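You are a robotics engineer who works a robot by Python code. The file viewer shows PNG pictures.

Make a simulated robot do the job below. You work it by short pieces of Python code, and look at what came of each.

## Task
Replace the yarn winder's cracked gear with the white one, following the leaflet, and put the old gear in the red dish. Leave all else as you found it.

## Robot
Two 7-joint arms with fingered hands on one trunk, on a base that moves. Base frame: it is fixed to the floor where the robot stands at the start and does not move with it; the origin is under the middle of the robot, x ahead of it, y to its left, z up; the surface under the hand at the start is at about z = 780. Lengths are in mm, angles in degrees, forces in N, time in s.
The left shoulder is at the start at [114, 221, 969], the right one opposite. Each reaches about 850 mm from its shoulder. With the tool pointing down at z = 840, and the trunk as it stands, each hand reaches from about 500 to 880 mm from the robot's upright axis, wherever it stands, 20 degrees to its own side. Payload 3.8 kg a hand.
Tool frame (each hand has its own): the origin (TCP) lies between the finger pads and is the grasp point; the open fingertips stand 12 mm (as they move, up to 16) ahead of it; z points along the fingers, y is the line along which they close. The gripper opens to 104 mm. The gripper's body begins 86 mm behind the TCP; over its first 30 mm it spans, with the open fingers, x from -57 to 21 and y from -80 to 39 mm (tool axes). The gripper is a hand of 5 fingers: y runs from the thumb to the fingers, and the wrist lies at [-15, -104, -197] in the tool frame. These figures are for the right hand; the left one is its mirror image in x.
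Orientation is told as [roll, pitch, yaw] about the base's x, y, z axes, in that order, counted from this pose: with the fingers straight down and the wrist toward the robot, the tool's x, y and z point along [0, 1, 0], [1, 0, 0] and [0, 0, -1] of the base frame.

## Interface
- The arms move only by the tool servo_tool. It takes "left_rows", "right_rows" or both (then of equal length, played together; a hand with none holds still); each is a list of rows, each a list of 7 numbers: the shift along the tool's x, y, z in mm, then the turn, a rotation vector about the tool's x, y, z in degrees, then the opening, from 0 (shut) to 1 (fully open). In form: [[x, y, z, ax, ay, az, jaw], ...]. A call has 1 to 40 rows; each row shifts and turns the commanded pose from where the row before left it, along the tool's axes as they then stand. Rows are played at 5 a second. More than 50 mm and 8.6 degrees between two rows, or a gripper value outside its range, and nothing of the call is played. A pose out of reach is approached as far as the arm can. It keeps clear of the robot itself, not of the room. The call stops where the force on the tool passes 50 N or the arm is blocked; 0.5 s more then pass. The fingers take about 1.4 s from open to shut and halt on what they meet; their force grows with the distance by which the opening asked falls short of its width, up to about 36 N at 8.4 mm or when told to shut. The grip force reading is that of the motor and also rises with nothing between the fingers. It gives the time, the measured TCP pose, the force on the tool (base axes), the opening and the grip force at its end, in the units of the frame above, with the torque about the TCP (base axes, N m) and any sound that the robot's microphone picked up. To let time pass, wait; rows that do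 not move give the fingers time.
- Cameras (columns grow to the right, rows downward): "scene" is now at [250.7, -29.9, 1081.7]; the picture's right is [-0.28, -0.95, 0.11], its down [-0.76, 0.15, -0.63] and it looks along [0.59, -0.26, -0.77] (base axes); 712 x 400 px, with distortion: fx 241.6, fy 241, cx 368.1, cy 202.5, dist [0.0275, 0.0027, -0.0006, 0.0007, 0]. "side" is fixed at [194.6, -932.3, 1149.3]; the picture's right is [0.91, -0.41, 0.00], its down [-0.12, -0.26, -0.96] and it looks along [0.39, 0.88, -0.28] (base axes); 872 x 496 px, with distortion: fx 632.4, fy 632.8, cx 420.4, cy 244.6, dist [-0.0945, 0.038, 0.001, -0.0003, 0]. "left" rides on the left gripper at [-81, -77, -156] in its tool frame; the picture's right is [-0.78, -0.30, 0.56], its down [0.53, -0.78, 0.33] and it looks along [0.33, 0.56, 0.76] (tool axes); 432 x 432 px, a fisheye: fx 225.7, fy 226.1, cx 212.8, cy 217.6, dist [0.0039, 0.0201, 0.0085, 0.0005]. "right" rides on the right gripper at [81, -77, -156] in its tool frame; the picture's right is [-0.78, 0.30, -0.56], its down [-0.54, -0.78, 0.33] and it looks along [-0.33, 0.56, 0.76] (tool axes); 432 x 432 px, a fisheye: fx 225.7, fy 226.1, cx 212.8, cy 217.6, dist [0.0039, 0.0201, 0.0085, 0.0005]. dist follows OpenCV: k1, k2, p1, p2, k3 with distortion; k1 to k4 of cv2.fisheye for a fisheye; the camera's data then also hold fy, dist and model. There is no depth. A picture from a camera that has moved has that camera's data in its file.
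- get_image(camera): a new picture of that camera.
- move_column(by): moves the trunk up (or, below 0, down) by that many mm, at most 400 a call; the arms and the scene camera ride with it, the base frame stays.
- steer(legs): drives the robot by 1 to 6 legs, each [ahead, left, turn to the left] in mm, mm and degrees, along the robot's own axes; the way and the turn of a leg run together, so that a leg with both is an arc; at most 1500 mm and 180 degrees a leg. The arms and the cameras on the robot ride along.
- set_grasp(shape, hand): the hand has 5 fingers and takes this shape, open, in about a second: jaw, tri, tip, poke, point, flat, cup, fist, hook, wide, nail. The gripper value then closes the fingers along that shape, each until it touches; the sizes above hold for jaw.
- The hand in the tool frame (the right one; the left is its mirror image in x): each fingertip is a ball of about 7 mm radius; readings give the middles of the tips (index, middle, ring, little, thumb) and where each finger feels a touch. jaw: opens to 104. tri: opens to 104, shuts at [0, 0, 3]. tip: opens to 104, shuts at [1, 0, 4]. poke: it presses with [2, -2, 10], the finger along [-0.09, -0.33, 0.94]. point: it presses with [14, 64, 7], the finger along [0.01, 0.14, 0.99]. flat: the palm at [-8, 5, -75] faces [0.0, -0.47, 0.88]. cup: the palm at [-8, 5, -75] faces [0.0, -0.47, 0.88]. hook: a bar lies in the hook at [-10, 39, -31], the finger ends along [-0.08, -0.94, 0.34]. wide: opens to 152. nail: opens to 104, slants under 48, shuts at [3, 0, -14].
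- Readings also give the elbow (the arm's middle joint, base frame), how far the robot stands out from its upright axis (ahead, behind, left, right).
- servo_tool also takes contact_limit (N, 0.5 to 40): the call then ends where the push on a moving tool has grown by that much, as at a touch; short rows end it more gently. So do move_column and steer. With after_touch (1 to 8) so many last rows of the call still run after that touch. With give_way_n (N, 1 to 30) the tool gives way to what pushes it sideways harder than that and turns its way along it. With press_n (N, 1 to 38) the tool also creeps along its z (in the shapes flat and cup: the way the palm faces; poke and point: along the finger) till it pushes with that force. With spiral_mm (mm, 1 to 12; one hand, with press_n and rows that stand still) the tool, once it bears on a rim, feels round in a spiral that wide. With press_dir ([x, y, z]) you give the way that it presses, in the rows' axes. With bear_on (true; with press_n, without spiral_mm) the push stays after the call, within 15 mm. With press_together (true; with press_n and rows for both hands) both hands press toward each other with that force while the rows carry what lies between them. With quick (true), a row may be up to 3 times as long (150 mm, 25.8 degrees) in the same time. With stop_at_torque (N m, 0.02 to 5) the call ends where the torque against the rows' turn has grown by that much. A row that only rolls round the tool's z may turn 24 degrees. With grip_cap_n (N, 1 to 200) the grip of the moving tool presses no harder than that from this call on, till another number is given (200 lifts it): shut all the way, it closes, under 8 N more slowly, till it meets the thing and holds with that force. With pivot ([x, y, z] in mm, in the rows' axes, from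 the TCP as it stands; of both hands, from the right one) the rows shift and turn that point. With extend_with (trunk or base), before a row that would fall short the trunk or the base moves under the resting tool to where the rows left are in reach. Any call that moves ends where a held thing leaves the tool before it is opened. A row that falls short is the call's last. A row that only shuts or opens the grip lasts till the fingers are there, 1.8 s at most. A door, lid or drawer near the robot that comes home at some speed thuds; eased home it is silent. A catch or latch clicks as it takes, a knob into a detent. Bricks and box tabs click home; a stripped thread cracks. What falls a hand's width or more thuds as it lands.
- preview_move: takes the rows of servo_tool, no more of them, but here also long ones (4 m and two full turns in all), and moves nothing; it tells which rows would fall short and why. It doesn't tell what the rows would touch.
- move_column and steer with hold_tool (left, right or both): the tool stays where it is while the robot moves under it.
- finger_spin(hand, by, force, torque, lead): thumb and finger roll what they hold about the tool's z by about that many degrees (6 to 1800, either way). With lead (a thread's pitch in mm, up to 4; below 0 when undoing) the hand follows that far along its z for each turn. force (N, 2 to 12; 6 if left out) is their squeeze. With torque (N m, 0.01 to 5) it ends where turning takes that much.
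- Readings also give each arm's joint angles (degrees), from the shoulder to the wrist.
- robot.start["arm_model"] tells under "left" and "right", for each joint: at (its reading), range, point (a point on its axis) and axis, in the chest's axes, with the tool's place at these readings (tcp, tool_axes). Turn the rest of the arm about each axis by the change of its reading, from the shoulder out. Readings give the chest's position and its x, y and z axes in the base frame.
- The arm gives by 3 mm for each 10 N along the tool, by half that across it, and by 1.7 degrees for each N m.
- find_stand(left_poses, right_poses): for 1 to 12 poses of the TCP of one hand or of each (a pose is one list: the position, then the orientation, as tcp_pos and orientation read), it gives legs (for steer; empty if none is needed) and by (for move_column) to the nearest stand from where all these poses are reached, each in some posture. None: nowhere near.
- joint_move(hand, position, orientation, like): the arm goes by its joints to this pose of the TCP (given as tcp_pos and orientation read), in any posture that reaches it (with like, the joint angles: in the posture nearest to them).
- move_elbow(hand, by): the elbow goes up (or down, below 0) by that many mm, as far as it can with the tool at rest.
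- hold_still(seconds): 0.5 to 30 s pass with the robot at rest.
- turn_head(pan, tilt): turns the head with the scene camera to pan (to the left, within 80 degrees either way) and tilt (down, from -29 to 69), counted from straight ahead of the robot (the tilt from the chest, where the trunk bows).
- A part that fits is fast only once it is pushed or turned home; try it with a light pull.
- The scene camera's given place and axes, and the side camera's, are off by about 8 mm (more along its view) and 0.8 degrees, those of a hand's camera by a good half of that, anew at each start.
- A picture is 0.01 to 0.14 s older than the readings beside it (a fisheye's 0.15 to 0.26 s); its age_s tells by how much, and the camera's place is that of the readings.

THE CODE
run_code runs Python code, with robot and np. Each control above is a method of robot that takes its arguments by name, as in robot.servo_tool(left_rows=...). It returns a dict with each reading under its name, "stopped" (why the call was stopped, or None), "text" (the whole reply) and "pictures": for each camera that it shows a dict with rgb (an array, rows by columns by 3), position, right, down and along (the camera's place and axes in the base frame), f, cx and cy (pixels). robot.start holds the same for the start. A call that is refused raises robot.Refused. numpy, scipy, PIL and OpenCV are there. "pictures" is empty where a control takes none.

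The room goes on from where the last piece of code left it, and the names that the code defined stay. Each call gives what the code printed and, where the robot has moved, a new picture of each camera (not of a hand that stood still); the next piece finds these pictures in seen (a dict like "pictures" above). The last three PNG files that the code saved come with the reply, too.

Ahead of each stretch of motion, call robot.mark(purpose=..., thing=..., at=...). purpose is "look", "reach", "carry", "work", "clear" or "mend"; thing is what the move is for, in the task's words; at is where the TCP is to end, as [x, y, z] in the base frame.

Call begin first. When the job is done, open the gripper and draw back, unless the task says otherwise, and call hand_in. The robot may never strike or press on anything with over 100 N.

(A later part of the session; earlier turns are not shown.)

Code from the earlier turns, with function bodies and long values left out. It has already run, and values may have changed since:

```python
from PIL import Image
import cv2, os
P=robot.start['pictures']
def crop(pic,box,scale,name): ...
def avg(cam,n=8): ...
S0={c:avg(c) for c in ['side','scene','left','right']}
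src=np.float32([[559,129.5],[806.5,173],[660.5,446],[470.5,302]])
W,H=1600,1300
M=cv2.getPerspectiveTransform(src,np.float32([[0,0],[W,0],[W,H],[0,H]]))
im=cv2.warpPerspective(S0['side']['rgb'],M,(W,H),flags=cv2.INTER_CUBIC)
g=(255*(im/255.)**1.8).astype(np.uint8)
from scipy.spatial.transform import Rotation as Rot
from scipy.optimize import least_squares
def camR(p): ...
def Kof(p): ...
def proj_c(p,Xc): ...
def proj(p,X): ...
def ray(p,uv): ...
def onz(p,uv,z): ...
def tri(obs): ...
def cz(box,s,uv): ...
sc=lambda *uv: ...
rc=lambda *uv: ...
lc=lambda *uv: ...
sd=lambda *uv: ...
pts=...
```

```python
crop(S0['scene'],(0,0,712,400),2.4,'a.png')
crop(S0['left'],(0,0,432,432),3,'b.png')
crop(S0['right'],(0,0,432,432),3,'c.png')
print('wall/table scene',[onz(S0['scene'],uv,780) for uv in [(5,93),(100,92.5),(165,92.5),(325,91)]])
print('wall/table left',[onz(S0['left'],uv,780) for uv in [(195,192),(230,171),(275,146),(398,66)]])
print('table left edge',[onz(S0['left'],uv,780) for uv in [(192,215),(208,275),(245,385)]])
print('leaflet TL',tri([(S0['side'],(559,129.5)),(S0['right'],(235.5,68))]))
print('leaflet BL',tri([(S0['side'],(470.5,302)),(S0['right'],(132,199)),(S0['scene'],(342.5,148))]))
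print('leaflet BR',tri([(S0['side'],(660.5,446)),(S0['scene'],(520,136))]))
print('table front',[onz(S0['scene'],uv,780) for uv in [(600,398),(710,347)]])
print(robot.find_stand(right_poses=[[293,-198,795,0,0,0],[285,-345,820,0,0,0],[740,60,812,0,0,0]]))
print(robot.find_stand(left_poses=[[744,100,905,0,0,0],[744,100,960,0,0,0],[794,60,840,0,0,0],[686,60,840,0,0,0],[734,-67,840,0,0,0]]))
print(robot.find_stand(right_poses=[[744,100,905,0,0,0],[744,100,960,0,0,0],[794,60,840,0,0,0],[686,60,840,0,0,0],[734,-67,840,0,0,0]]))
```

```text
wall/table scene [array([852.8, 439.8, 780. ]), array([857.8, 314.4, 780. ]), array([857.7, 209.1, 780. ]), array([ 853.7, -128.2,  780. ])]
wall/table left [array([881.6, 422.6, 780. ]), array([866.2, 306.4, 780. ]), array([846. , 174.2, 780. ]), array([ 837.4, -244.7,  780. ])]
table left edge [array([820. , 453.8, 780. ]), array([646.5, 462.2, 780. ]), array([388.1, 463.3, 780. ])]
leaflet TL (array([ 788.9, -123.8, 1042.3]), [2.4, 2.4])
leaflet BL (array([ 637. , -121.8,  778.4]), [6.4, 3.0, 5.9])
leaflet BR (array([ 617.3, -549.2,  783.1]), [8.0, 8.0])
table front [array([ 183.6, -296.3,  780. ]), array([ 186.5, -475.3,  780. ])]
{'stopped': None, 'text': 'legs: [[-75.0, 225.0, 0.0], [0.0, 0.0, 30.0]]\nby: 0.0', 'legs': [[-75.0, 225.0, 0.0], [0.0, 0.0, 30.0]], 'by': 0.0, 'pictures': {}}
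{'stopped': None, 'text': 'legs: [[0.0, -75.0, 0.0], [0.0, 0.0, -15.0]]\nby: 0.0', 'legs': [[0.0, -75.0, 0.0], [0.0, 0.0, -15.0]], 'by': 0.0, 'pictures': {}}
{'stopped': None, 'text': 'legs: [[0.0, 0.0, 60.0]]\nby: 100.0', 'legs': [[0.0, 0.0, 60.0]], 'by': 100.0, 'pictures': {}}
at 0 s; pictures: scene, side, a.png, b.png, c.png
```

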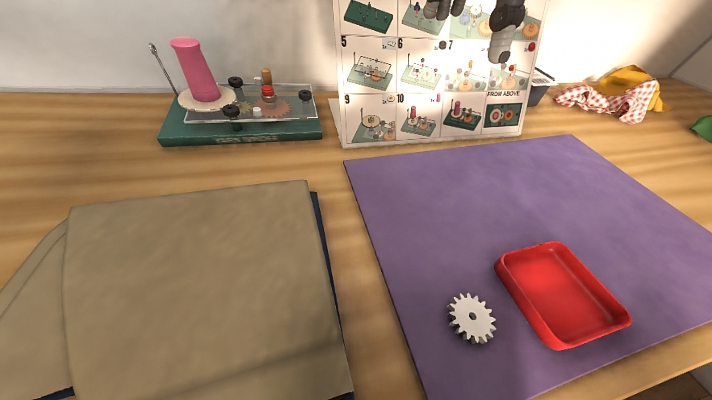

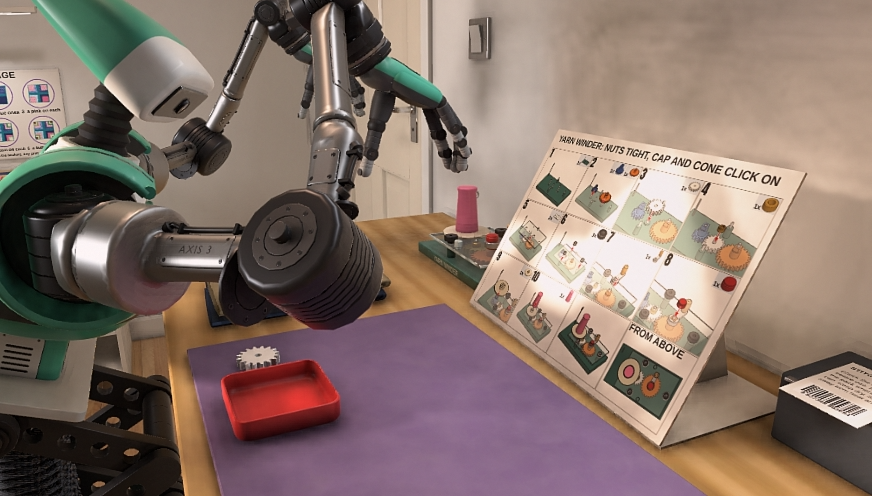

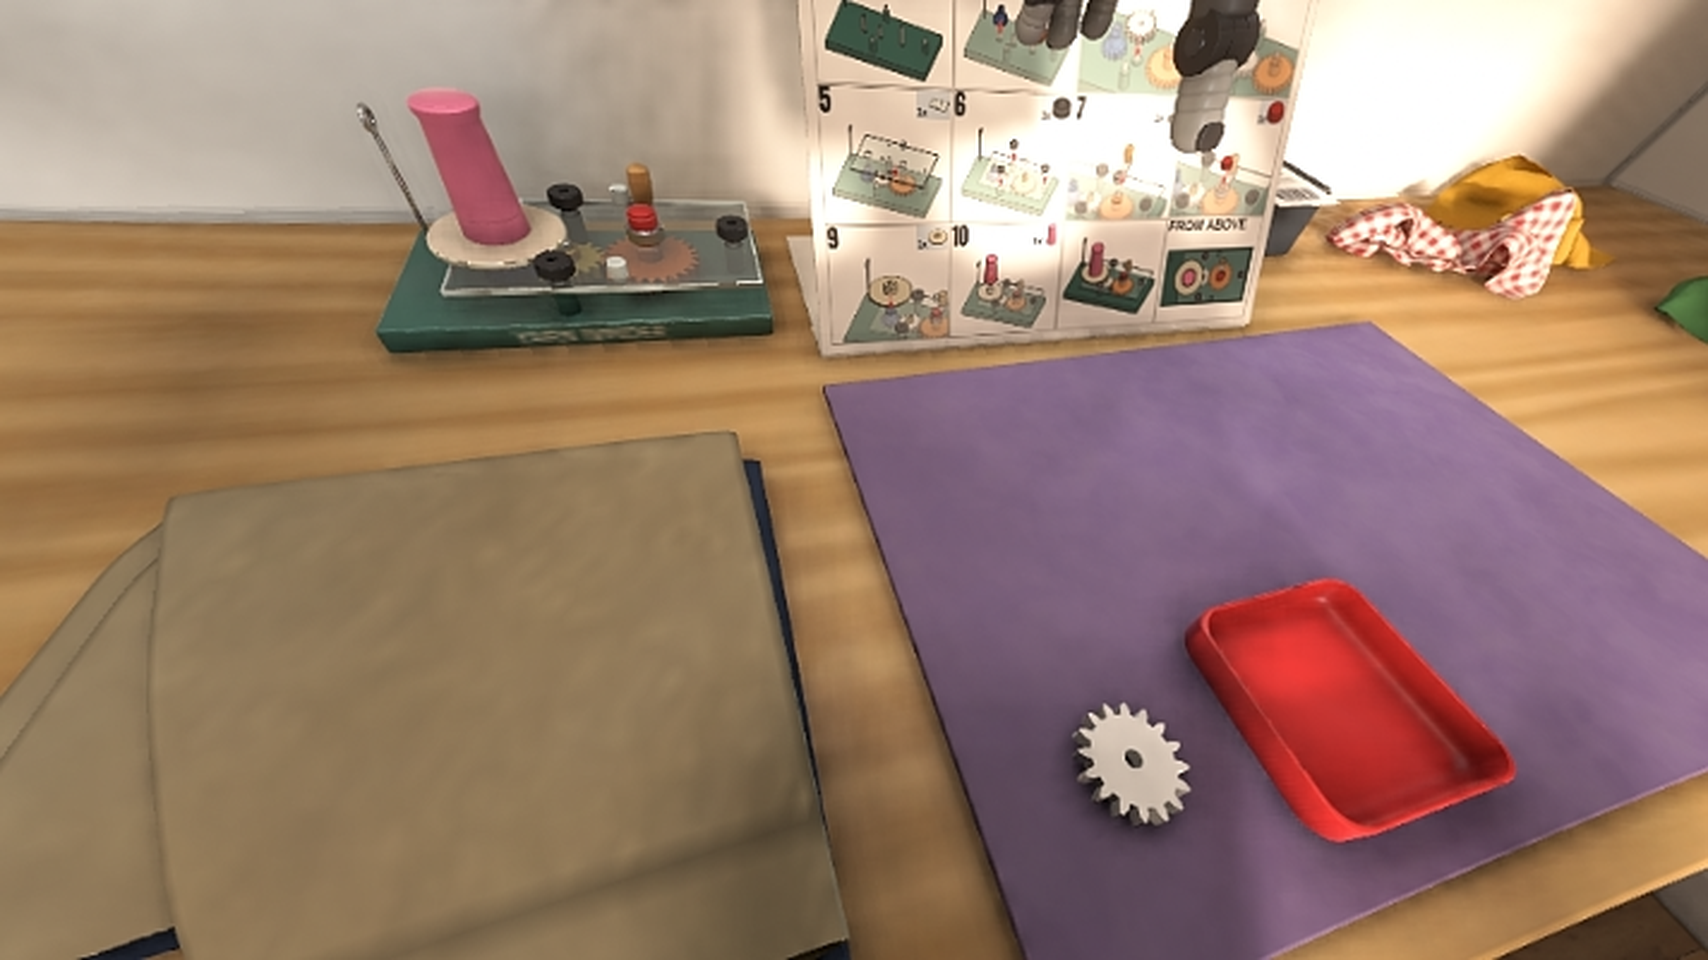

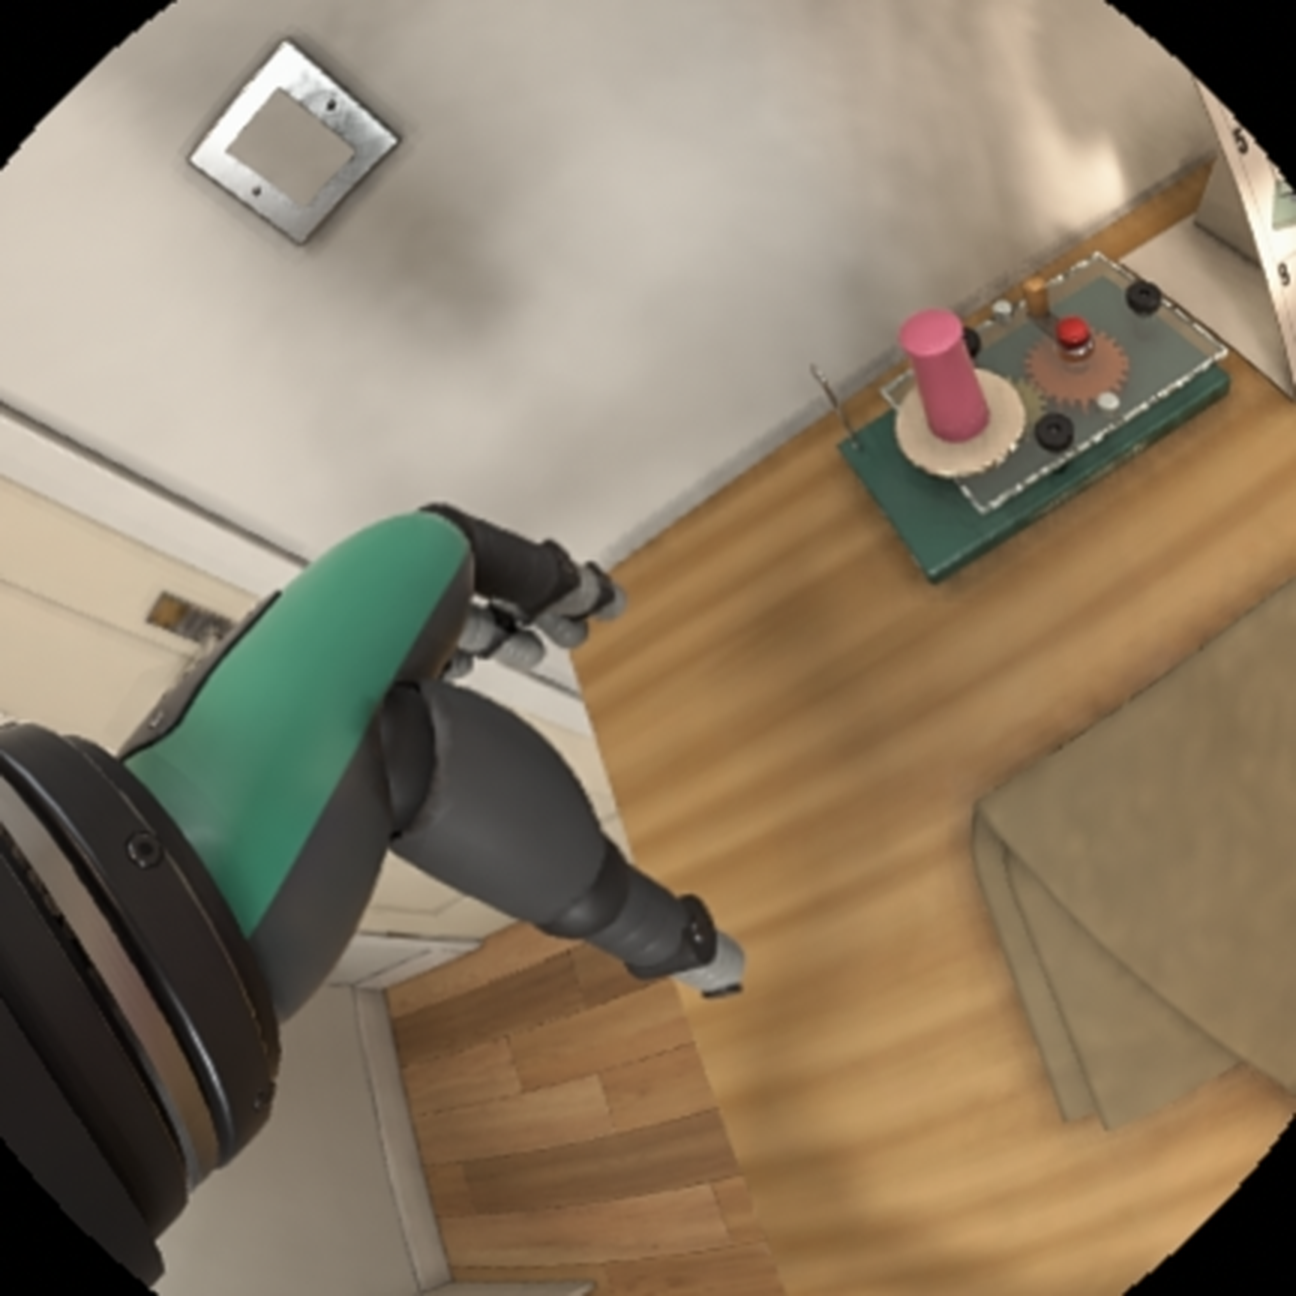

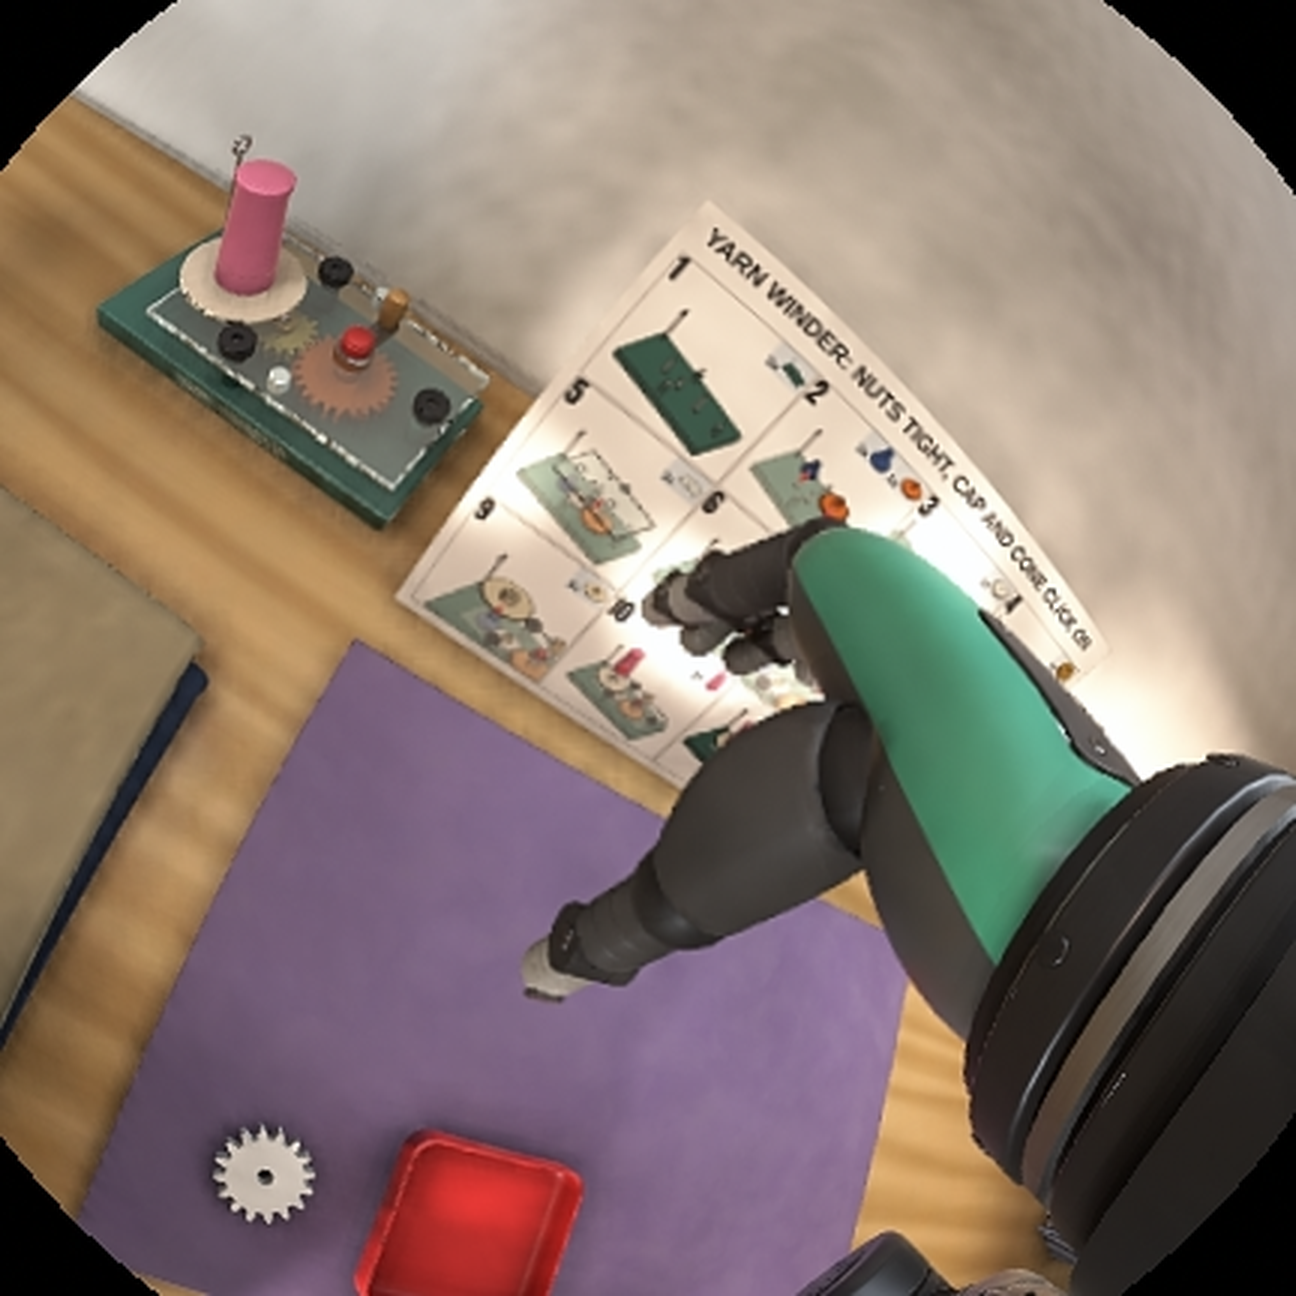

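```python
R0=np.array([[0,1,0],[1,0,0],[0,0,-1.]]).T
def Rori(o): return Rot.from_euler('xyz',o,degrees=True).as_matrix()@R0
def ori_of(R): return Rot.from_matrix(R@R0.T).as_euler('xyz',degrees=True)
AM=robot.start['arm_model']
ST=dict(robot.start)
def fk(h,q,st=None,full=False):
    st=st or ST; m=AM[h]; T=np.eye(4); P=[]
    for i in range(7):
        a=np.array(m['axis'][i]);a/=np.linalg.norm(a);p=np.array(m['point'][i])
        P.append(T[:3,:3]@p+T[:3,3])
        R=Rot.from_rotvec(a*np.radians(q[i]-m['at'][i])).as_matrix()
        Ti=np.eye(4);Ti[:3,:3]=R;Ti[:3,3]=p-R@p;T=T@Ti
    C=np.array(st['chest axes']).T;c=np.array(st['chest position'])
    pos=c+C@(T[:3,:3]@np.array(m['tcp'])+T[:3,3]); R=C@T[:3,:3]@np.array(m['tool_axes']).T
    if full: return pos,R,[c+C@p for p in P]
    return pos,R
def ik(h,pos,ori,q0=None,st=None,w=0.02):
    m=AM[h];q0=np.array(m['at'] if q0 is None else q0,float);lo,hi=np.array(m['range']).T
    Rt=Rori(ori)
    def f(q):
        p,R=fk(h,q,st);return np.r_[p-pos,200*Rot.from_matrix(R@Rt.T).as_rotvec(),w*(q-q0)]
    r=least_squares(f,np.clip(q0,lo+1.1,hi-1.1),bounds=(lo+1,hi-1))
    return r.x,np.linalg.norm(r.fun[:6])
for h in ['left','right']:
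    print(h,fk(h,ST[h+'_joint angles'])[0],ST[h+'_tcp_pos'])
T={'cone':[744,100,905],'coneup':[744,100,960],'nutB':[794,60,840],'nutF':[686,60,840],'nutR':[734,-67,840],'cap':[741,-1,846],'gear':[741,58,812],'park':[610,-40,790],'parkL':[680,300,790]}
for h,yaws in [('left',[0,-20,-40]),('right',[0,20,40])]:
    for n,p in T.items():
        s=''
        for y in yaws:
            q,e=ik(h,np.array(p,float),[0,0,y]); s+=f' | {y}: e={e:.1f} {np.round(q).astype(int)}'
        print(h,n,s)
```

```text
left [ 538.9  294.5 1050.1] [539.9, 294.8, 1050.0]
right [ 496.4 -202.  1018.3] [496.8, -202.3, 1018.1]
left cone  | 0: e=0.0 [106  18 -55  66  47 -88  36] | -20: e=0.0 [105  20 -51  64  56 -83  14] | -40: e=0.0 [105  18 -46  55  66 -83 -12]
left coneup  | 0: e=0.0 [113  15 -54  59  49 -91  33] | -20: e=0.0 [112  16 -50  57  58 -87  11] | -40: e=0.0 [113  14 -45  47  66 -86 -14]
left nutB  | 0: e=0.0 [106   6 -59  44  44 -75  32] | -20: e=0.0 [105   7 -54  41  53 -71   7] | -40: e=0.1 [109   1 -46  24  63 -70 -25]
left nutF  | 0: e=0.0 [ 96  22 -58  86  43 -91  49] | -20: e=0.0 [ 94  25 -54  85  52 -83  27] | -40: e=0.0 [ 93  25 -50  80  63 -80   3]
left nutR  | 0: e=0.0 [106  -5 -63  50  40 -82  48] | -20: e=0.0 [104  -1 -59  52  48 -75  26] | -40: e=0.0 [103  -1 -54  47  58 -72   0]
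left cap  | 0: e=0.0 [104   6 -61  60  41 -84  45] | -20: e=0.0 [102   9 -57  60  50 -77  22] | -40: e=0.0 [101   8 -52  54  61 -75  -4]
left gear  | 0: e=0.0 [ 98  16 -59  69  41 -82  43] | -20: e=0.0 [ 96  18 -55  68  51 -75  20] | -40: e=0.0 [ 96  17 -50  61  62 -74  -7]
left park  | 0: e=0.0 [ 92  14 -65  95  36 -97  65] | -20: e=0.0 [ 90  18 -62  97  43 -86  45] | -40: e=0.0 [ 88  21 -58  95  54 -79  22]
left parkL  | 0: e=0.0 [ 80  53 -45  93  54 -77  28] | -20: e=0.0 [ 79  52 -40  87  67 -73   2] | -40: e=0.0 [ 79  48 -35  78  77 -79 -25]
right cone  | 0: e=0.3 [ 122  -21  -67   17 -129   75 -142] | 20: e=0.1 [ 118  -13  -63   28 -123   72 -160] | 40: e=19.8 [ 124   -1  -87   42  -90   61 -171]
right coneup  | 0: e=9.2 [ 130  -22  -81   13 -109   75 -144] | 20: e=4.9 [ 127  -20  -58   11 -121   72 -168] | 40: e=27.3 [ 128   -2  -84   40  -90   65 -171]
right nutB  | 0: e=10.2 [ 115  -19  -66   11 -131   64 -147] | 20: e=8.1 [ 117  -15  -81   13 -102   58 -171] | 40: e=38.1 [ 119    2  -95   42  -90   51 -171]
right nutF  | 0: e=0.0 [ 106    5  -70   70 -134   87 -122] | 20: e=0.0 [ 104   10  -66   72 -127   79 -143] | 40: e=0.0 [ 102   10  -62   69 -118   74 -168]
right nutR  | 0: e=0.0 [ 104   20  -65   72 -132   82 -135] | 20: e=0.0 [ 101   22  -61   70 -122   76 -158] | 40: e=20.5 [ 121   29  -94   72  -90   55 -171]
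right cap  | 0: e=0.0 [ 107    8  -68   60 -132   81 -133] | 20: e=0.0 [ 105   11  -63   61 -124   75 -156] | 40: e=15.2 [ 120   18  -92   62  -90   56 -171]
right gear  | 0: e=0.0 [ 106   -2  -71   50 -135   77 -130] | 20: e=0.0 [ 104    2  -66   53 -127   70 -153] | 40: e=10.0 [ 117    8  -93   53  -90   54 -171]
right park  | 0: e=0.0 [  94   30  -67  105 -136   92 -116] | 20: e=0.0 [  91   34  -63  105 -129   81 -137] | 40: e=0.0 [  89   35  -59  102 -117   75 -162]
right parkL  | 0: e=63.5 [ 112  -22  -90   43 -127   63 -107] | 20: e=47.9 [ 112  -22  -90   40 -119   54 -129] | 40: e=40.9 [ 112  -22  -90   35 -105   47 -157]
at 0 s; pictures: none, as the robot has not moved
```

```python
def note(r):
    for k,v in r.items():
        if k not in('pictures','text','stopped'): ST[k]=v
def cur(h): return np.array(ST[h+'_tcp_pos'],float),Rori(ST[h+'_orientation'])
def rowto(p0,Ra,p1,Rb,j): return [*map(float,Ra.T@(p1-p0)),*map(float,Rot.from_matrix(Ra.T@Rb).as_rotvec(degrees=True)),float(j)]
def prev(h,wps):
    p,R=cur(h);rows=[]
    for pos,o in wps:
        pos=np.array(pos,float);rows.append(rowto(p,R,pos,Rori(o),.5));p,R=pos,Rori(o)
    return robot.preview_move(**{h+'_rows':rows})['text']
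for y in [-60,-30,0,30,60,90]:
    for n,p in dict(white=[293,-198,792],dish=[290,-345,800]).items():
        q,e=ik('right',np.array(p,float),[0,0,y]);print(n,y,round(e,1),np.round(q))
for y in [0,30,60,90]:
    print(y,prev('right',[([400,-250,900],[0,0,y/2]),([293,-198,792],[0,0,y])]))
    print(y,prev('right',[([400,-250,900],[0,0,y/2]),([290,-345,800],[0,0,y])]))
```

```text
white -60 66.8 [ 163.   26. -124.  143.  -66.   94.  -23.]
dish -60 89.2 [107. 100. -71. 143. -98. 114. -80.]
white -30 101.3 [ 169.   30. -127.  143.  -72.   85.  -56.]
dish -30 91.0 [ 161.  128. -110.  143. -101.  109. -137.]
white 0 118.8 [ 169.   68. -133.  143.  -81.   80. -113.]
dish 0 65.2 [ 160.  139. -105.  143.  -90.  100. -171.]
white 30 99.2 [ 166.  106. -132.  143.  -78.   80. -171.]
dish 30 78.8 [ 169.  127. -114.  143.  -83.  106. -171.]
white 60 83.6 [  39.   46.    5.  143.  -84.  114. -171.]
dish 60 126.5 [  14.   58.   44.  143.  -74.  114. -171.]
white 90 109.5 [  58.   45.  -14.  143.  -75.  114. -171.]
dish 90 183.1 [  39.   61.   18.  143.  -63.  114. -171.]
0 right hand would fall short: row 1, 2 (row 1: joint 4 at its end (1 is at the shoulder); short by 28.0 mm and 0.0 degrees; the last pose is in reach with the trunk moved by 200.0 mm; with extend_with the robot looks for a place from which the rows are in reach)
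right fingertips at the last pose, as now bent (base frame): [[351.0, -192.0, 790.0], [352.0, -209.0, 789.0], [352.0, -226.0, 793.0], [350.0, -241.0, 812.0], [234.0, -198.0, 791.0]]
0 right hand would fall short: row 1, 2 (row 1: joint 4 at its end (1 is at the shoulder); short by 28.0 mm and 0.0 degrees; the last pose is in reach with the trunk moved by 200.0 mm; with extend_with the robot looks for a place from which the rows are in reach)
right fingertips at the last pose, as now bent (base frame): [[348.0, -339.0, 798.0], [349.0, -356.0, 797.0], [349.0, -373.0, 801.0], [347.0, -388.0, 820.0], [231.0, -345.0, 799.0]]
30 right hand would fall short: row 1, 2 (row 1: joint 4 at its end (1 is at the shoulder); short by 16.0 mm and 1.0 degrees; the last pose is in reach with the trunk moved by 200.0 mm; with extend_with the robot looks for a place from which the rows are in reach)
right fingertips at the last pose, as now bent (base frame): [[340.0, -164.0, 790.0], [349.0, -178.0, 789.0], [358.0, -193.0, 793.0], [363.0, -207.0, 812.0], [241.0, -228.0, 791.0]]
30 right hand would fall short: row 1, 2 (row 1: joint 4 at its end (1 is at the shoulder); short by 16.0 mm and 1.0 degrees; the last pose is in reach with the trunk moved by 100.0 mm; with extend_with the robot looks for a place from which the rows are in reach)
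right fingertips at the last pose, as now bent (base frame): [[337.0, -311.0, 798.0], [346.0, -325.0, 797.0], [355.0, -340.0, 801.0], [360.0, -354.0, 820.0], [238.0, -375.0, 799.0]]
60 right hand would fall short: row 2 (row 2: joint 4, 7 at its end (1 is at the shoulder); short by 149.0 mm and 27.0 degrees; the last pose is in reach with the trunk moved by 150.0 mm; with extend_with the robot looks for a place from which the rows are in reach)
right fingertips at the last pose, as now bent (base frame): [[316.0, -145.0, 790.0], [332.0, -153.0, 789.0], [346.0, -161.0, 793.0], [358.0, -170.0, 812.0], [263.0, -249.0, 791.0]]
60 right hand would fall short: row 2 (row 2: joint 4, 7 at its end (1 is at the shoulder); short by 162.0 mm and 27.0 degrees; another posture of the arm reaches the last pose; with extend_with the robot looks for a place from which the rows are in reach)
right fingertips at the last pose, as now bent (base frame): [[313.0, -292.0, 798.0], [329.0, -300.0, 797.0], [343.0, -308.0, 801.0], [355.0, -317.0, 820.0], [260.0, -396.0, 799.0]]
90 right hand would fall short: row 1, 2 (row 1: joint 7 at its end (1 is at the shoulder); short by 26.0 mm and 7.0 degrees; the last pose is in reach with the trunk moved by 100.0 mm; with extend_with the robot looks for a place from which the rows are in reach)
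right fingertips at the last pose, as now bent (base frame): [[287.0, -140.0, 790.0], [304.0, -139.0, 789.0], [321.0, -139.0, 793.0], [336.0, -141.0, 812.0], [293.0, -257.0, 791.0]]
90 right hand would fall short: row 1, 2 (row 1: joint 7 at its end (1 is at the shoulder); short by 26.0 mm and 7.0 degrees; another posture of the arm reaches the last pose; with extend_with the robot looks for a place from which the rows are in reach)
right fingertips at the last pose, as now bent (base frame): [[284.0, -287.0, 798.0], [301.0, -286.0, 797.0], [318.0, -286.0, 801.0], [333.0, -288.0, 820.0], [290.0, -404.0, 799.0]]
at 0 s; pictures: scene, side
```

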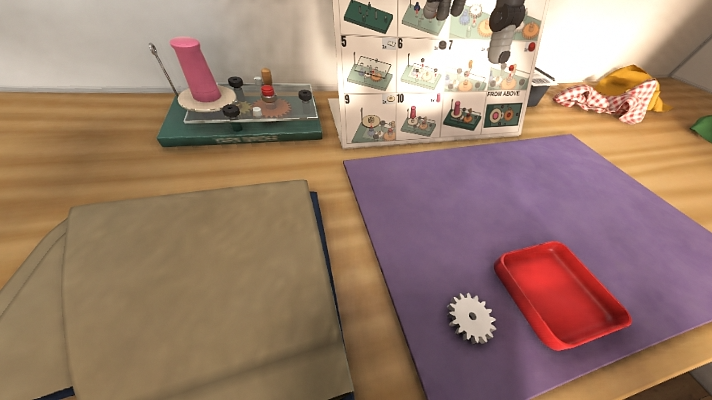

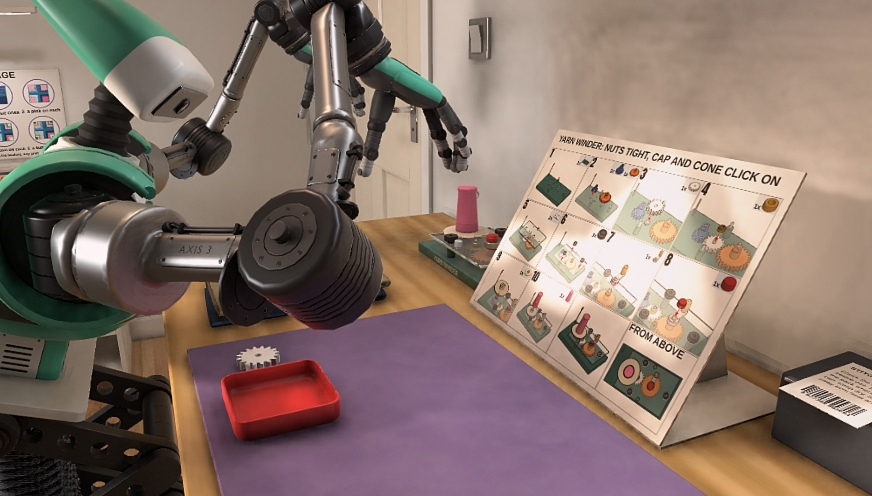

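```python
from scipy.interpolate import PchipInterpolator
JAW={'left':1.0,'right':1.0}
LOG={}
def show(r,h):
    print('stopped:',r['stopped'],'| t',r.get('time'))
    for hh in ([h] if isinstance(h,str) else h):
        print(hh,'pos',r[hh+'_tcp_pos'],'ori',r[hh+'_orientation'],'F',r[hh+'_ft_force'],'M',r[hh+'_moment'],'w',r[hh+'_gripper_width'],'ff',r[hh+'_finger_force'])
        print('  tips',r[hh+'_fingertips'],'q',r[hh+'_joint angles'])
    known=('time','trunk travel','robot x','stands out','chest ','head pan')
    for l in r['text'].split('\n'):
        key=l.split(':')[0]
        if key.startswith(known): continue
        if any(key==s+'_'+k for s in('left','right') for k in('tcp_pos','orientation','ft_force','moment','gripper_width','finger_force','shape','fingertips','joint angles','elbow')): continue
        print('  >',l)
def path(h,wps,jaw=None,v=160.,acc=350.,wmax=35.,n=None,jaw_span=(0,1)):
    """smooth rows through waypoints [(pos,ori),...]"""
    p0,Ra=cur(h)
    Ps=[p0]+[np.array(w[0],float) for w in wps]; Os=[ori_of(Ra)]+[np.array(w[1],float) for w in wps]
    d=[max(np.linalg.norm(Ps[i+1]-Ps[i]),np.linalg.norm(Os[i+1]-Os[i])*v/wmax,1e-3) for i in range(len(wps))]
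    s=np.r_[0,np.cumsum(d)];L=s[-1]
    f=PchipInterpolator(s,np.c_[Ps,Os]) if len(wps)>1 else (lambda x:np.r_[Ps[0],Os[0]]+(np.r_[Ps[1],Os[1]]-np.r_[Ps[0],Os[0]])*x/L)
    vv=min(v,np.sqrt(L*acc));ta=vv/acc;Tt=L/vv+ta
    N=n or max(1,int(np.ceil(Tt/.2)))
    def S(t):
        if t<ta: return .5*acc*t*t
        if t>Tt-ta: return L-.5*acc*(Tt-t)**2
        return .5*acc*ta*ta+vv*(t-ta)
    j0=JAW[h];j1=j0 if jaw is None else jaw
    rows=[];p,R=p0,Ra
    for i in range(1,N+1):
        x=f(min(L,S(Tt*i/N)));pn,Rn=x[:3],Rori(x[3:])
        u=np.clip((i/N-jaw_span[0])/(jaw_span[1]-jaw_span[0]),0,1)
        rows.append(rowto(p,R,pn,Rn,j0+(j1-j0)*u));p,R=pn,Rn
    return rows
def play(h,rows,quiet=False,**kw):
    r=robot.servo_tool(**{h+'_rows':rows},**kw);note(r);JAW[h]=rows[-1][6]
    if not quiet: show(r,h)
    return r
def go(h,wps,jaw=None,v=160.,acc=350.,jaw_span=(0,1),quiet=False,**kw):
    return play(h,path(h,wps,jaw,v,acc,jaw_span=jaw_span),quiet,**kw)
def shape(h,s):
    r=robot.set_grasp(shape=s,hand=h);note(r);JAW[h]=1.0;show(r,h);return r
def snap(name,cam,n=4):
    import time
    p=avg(cam,n);p['st']=dict(ST);p['cam']=cam;LOG[name]=p;return p
for c in S0: S0[c]['st']=dict(robot.start);S0[c]['cam']=c;LOG['0'+c]=S0[c]
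robot.mark(purpose='reach',thing='pink cone',at=[744,100,903])
shape('left','tri')
r=go('left',[([672,165,985],[0,0,-12])],jaw=0.75)
p=snap('L1','left');crop(p,(0,0,432,432),3,'a.png')
```

```text
stopped: None | t 0.9
left pos [539.9, 294.9, 1050.0] ori [0.0, 0.1, 0.1] F [0.4, -0.4, -0.2] M [-0.01, 0.0, -0.03] w 102.1 ff 0.0
  tips [[-7.1, 58.2, 2.6], [9.0, 58.6, 3.7], [24.8, -8.0, -50.7], [36.9, -9.1, -55.8], [-0.4, -59.4, 2.4]] q [107.9, 54.2, -32.9, 102.9, 71.0, -115.2, 32.8]
stopped: None | t 3.2
left pos [672.2, 163.9, 986.8] ori [0.1, 0.2, -12.3] F [0.3, 0.0, -0.2] M [0.0, -0.05, -0.01] w 78.1 ff 0.0
  tips [[-9.1, 43.7, 4.8], [8.7, 42.8, 4.2], [24.9, -6.7, -55.9], [36.5, -8.2, -62.2], [0.3, -43.2, 4.0]] q [110.9, 34.3, -52.0, 82.0, 64.1, -94.8, 25.8]
  > left joints allow a turn about the tool's z of: [80.0, -100.0]
at 3 s; pictures: scene, left, side, a.png
```

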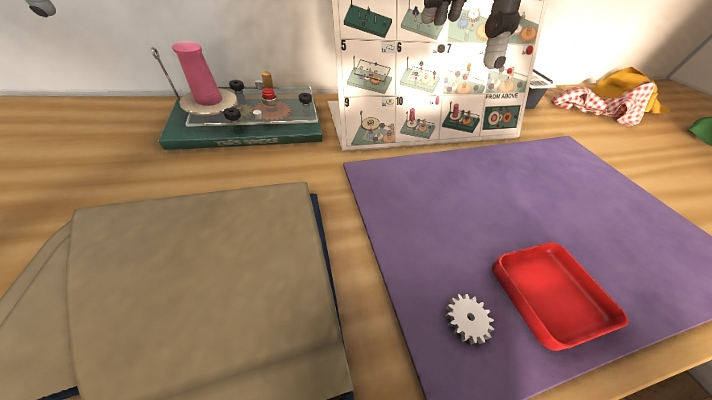

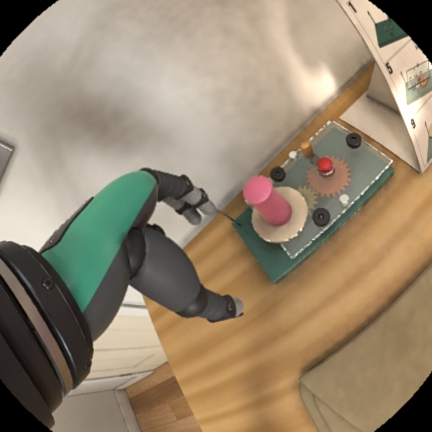

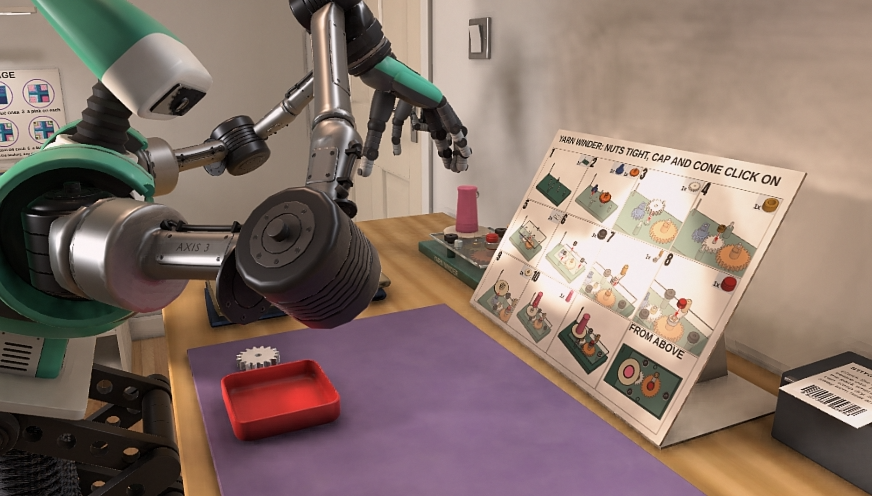

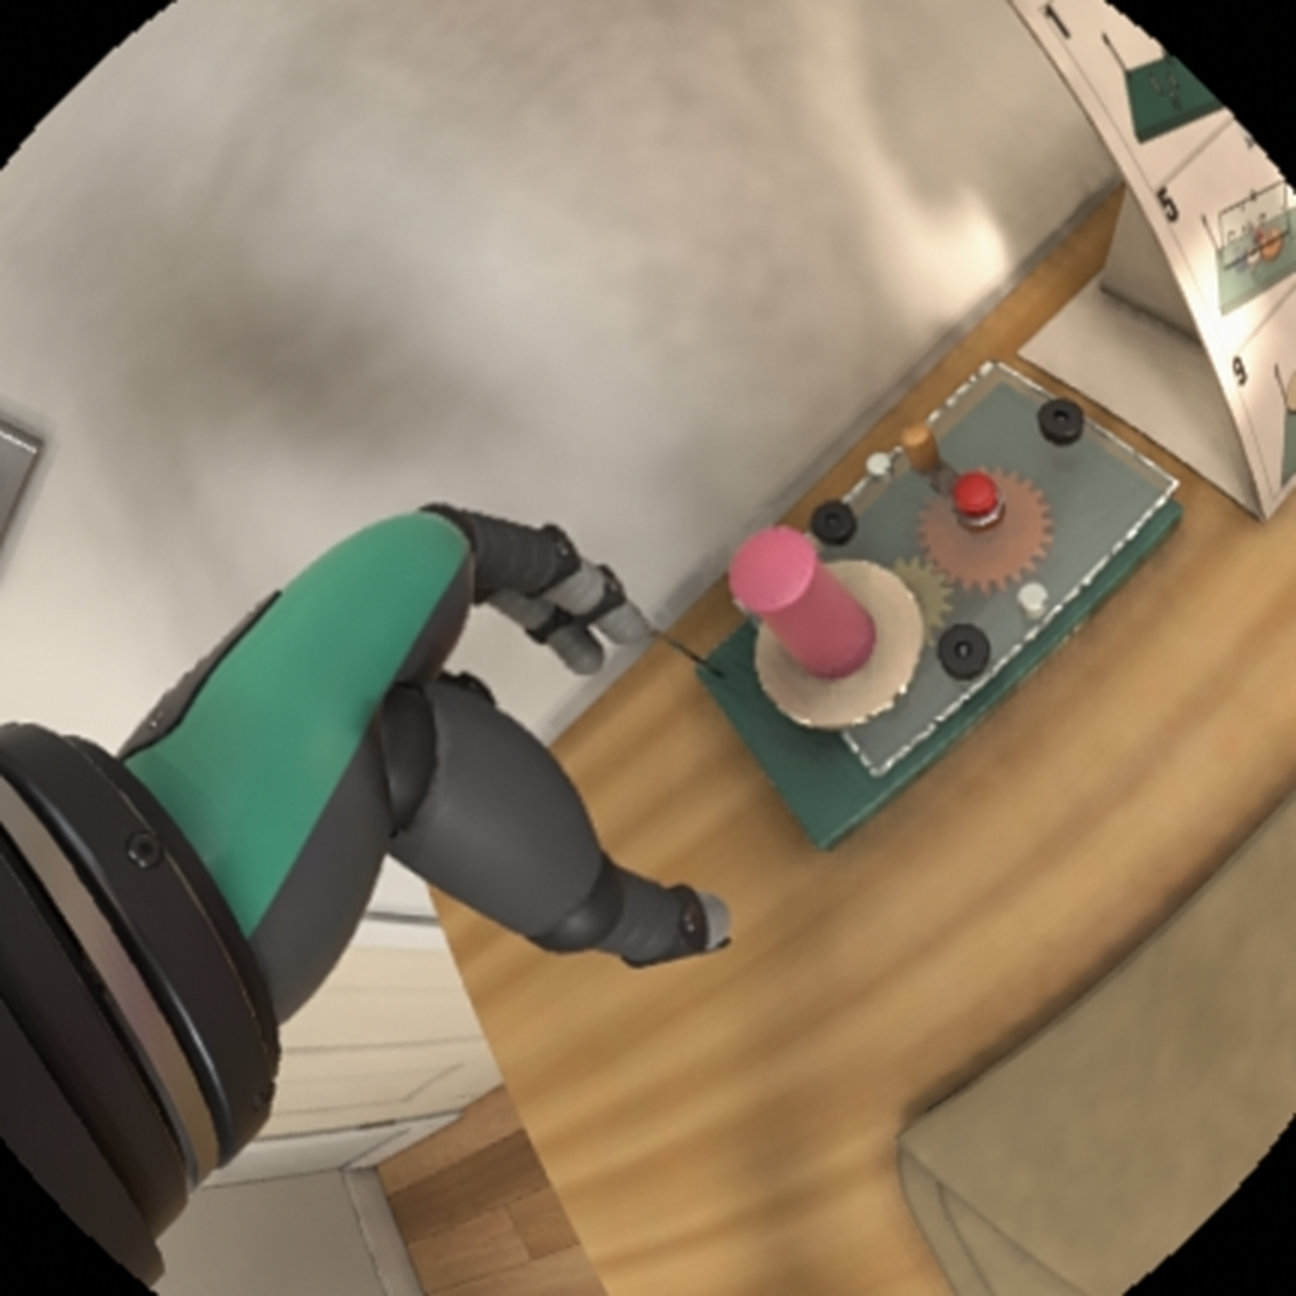

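```python
r=robot.get_image(camera='left');print(r['text'][:900])
LOG['S1']=snap('S1','scene')
r=go('left',[([735,110,955],[0,0,-19]),([744,100,942],[0,0,-20])],jaw=0.62)
p=snap('L2','left');crop(p,(130,90,400,360),5,'a.png')
r=robot.get_image(camera='left');print(r['text'][:900])
crop(LOG['L1'],(220,100,410,290),7,'b.png')
```

```text
taken
stopped: None | t 5.0
left pos [740.9, 100.2, 940.8] ori [-0.1, -0.3, -19.7] F [0.0, 0.6, -0.1] M [-0.01, 0.0, 0.01] w 62.5 ff 0.1
  tips [[-8.7, 39.3, 2.2], [8.6, 39.4, 4.5], [25.0, -7.4, -54.2], [37.0, -8.2, -60.5], [0.1, -38.5, 2.7]] q [110.5, 19.8, -55.1, 61.0, 60.9, -83.2, 14.3]
  > left joints allow a turn about the tool's z of: [40.0, -80.0]
taken
at 5 s; pictures: scene, left, side, a.png, b.png
```

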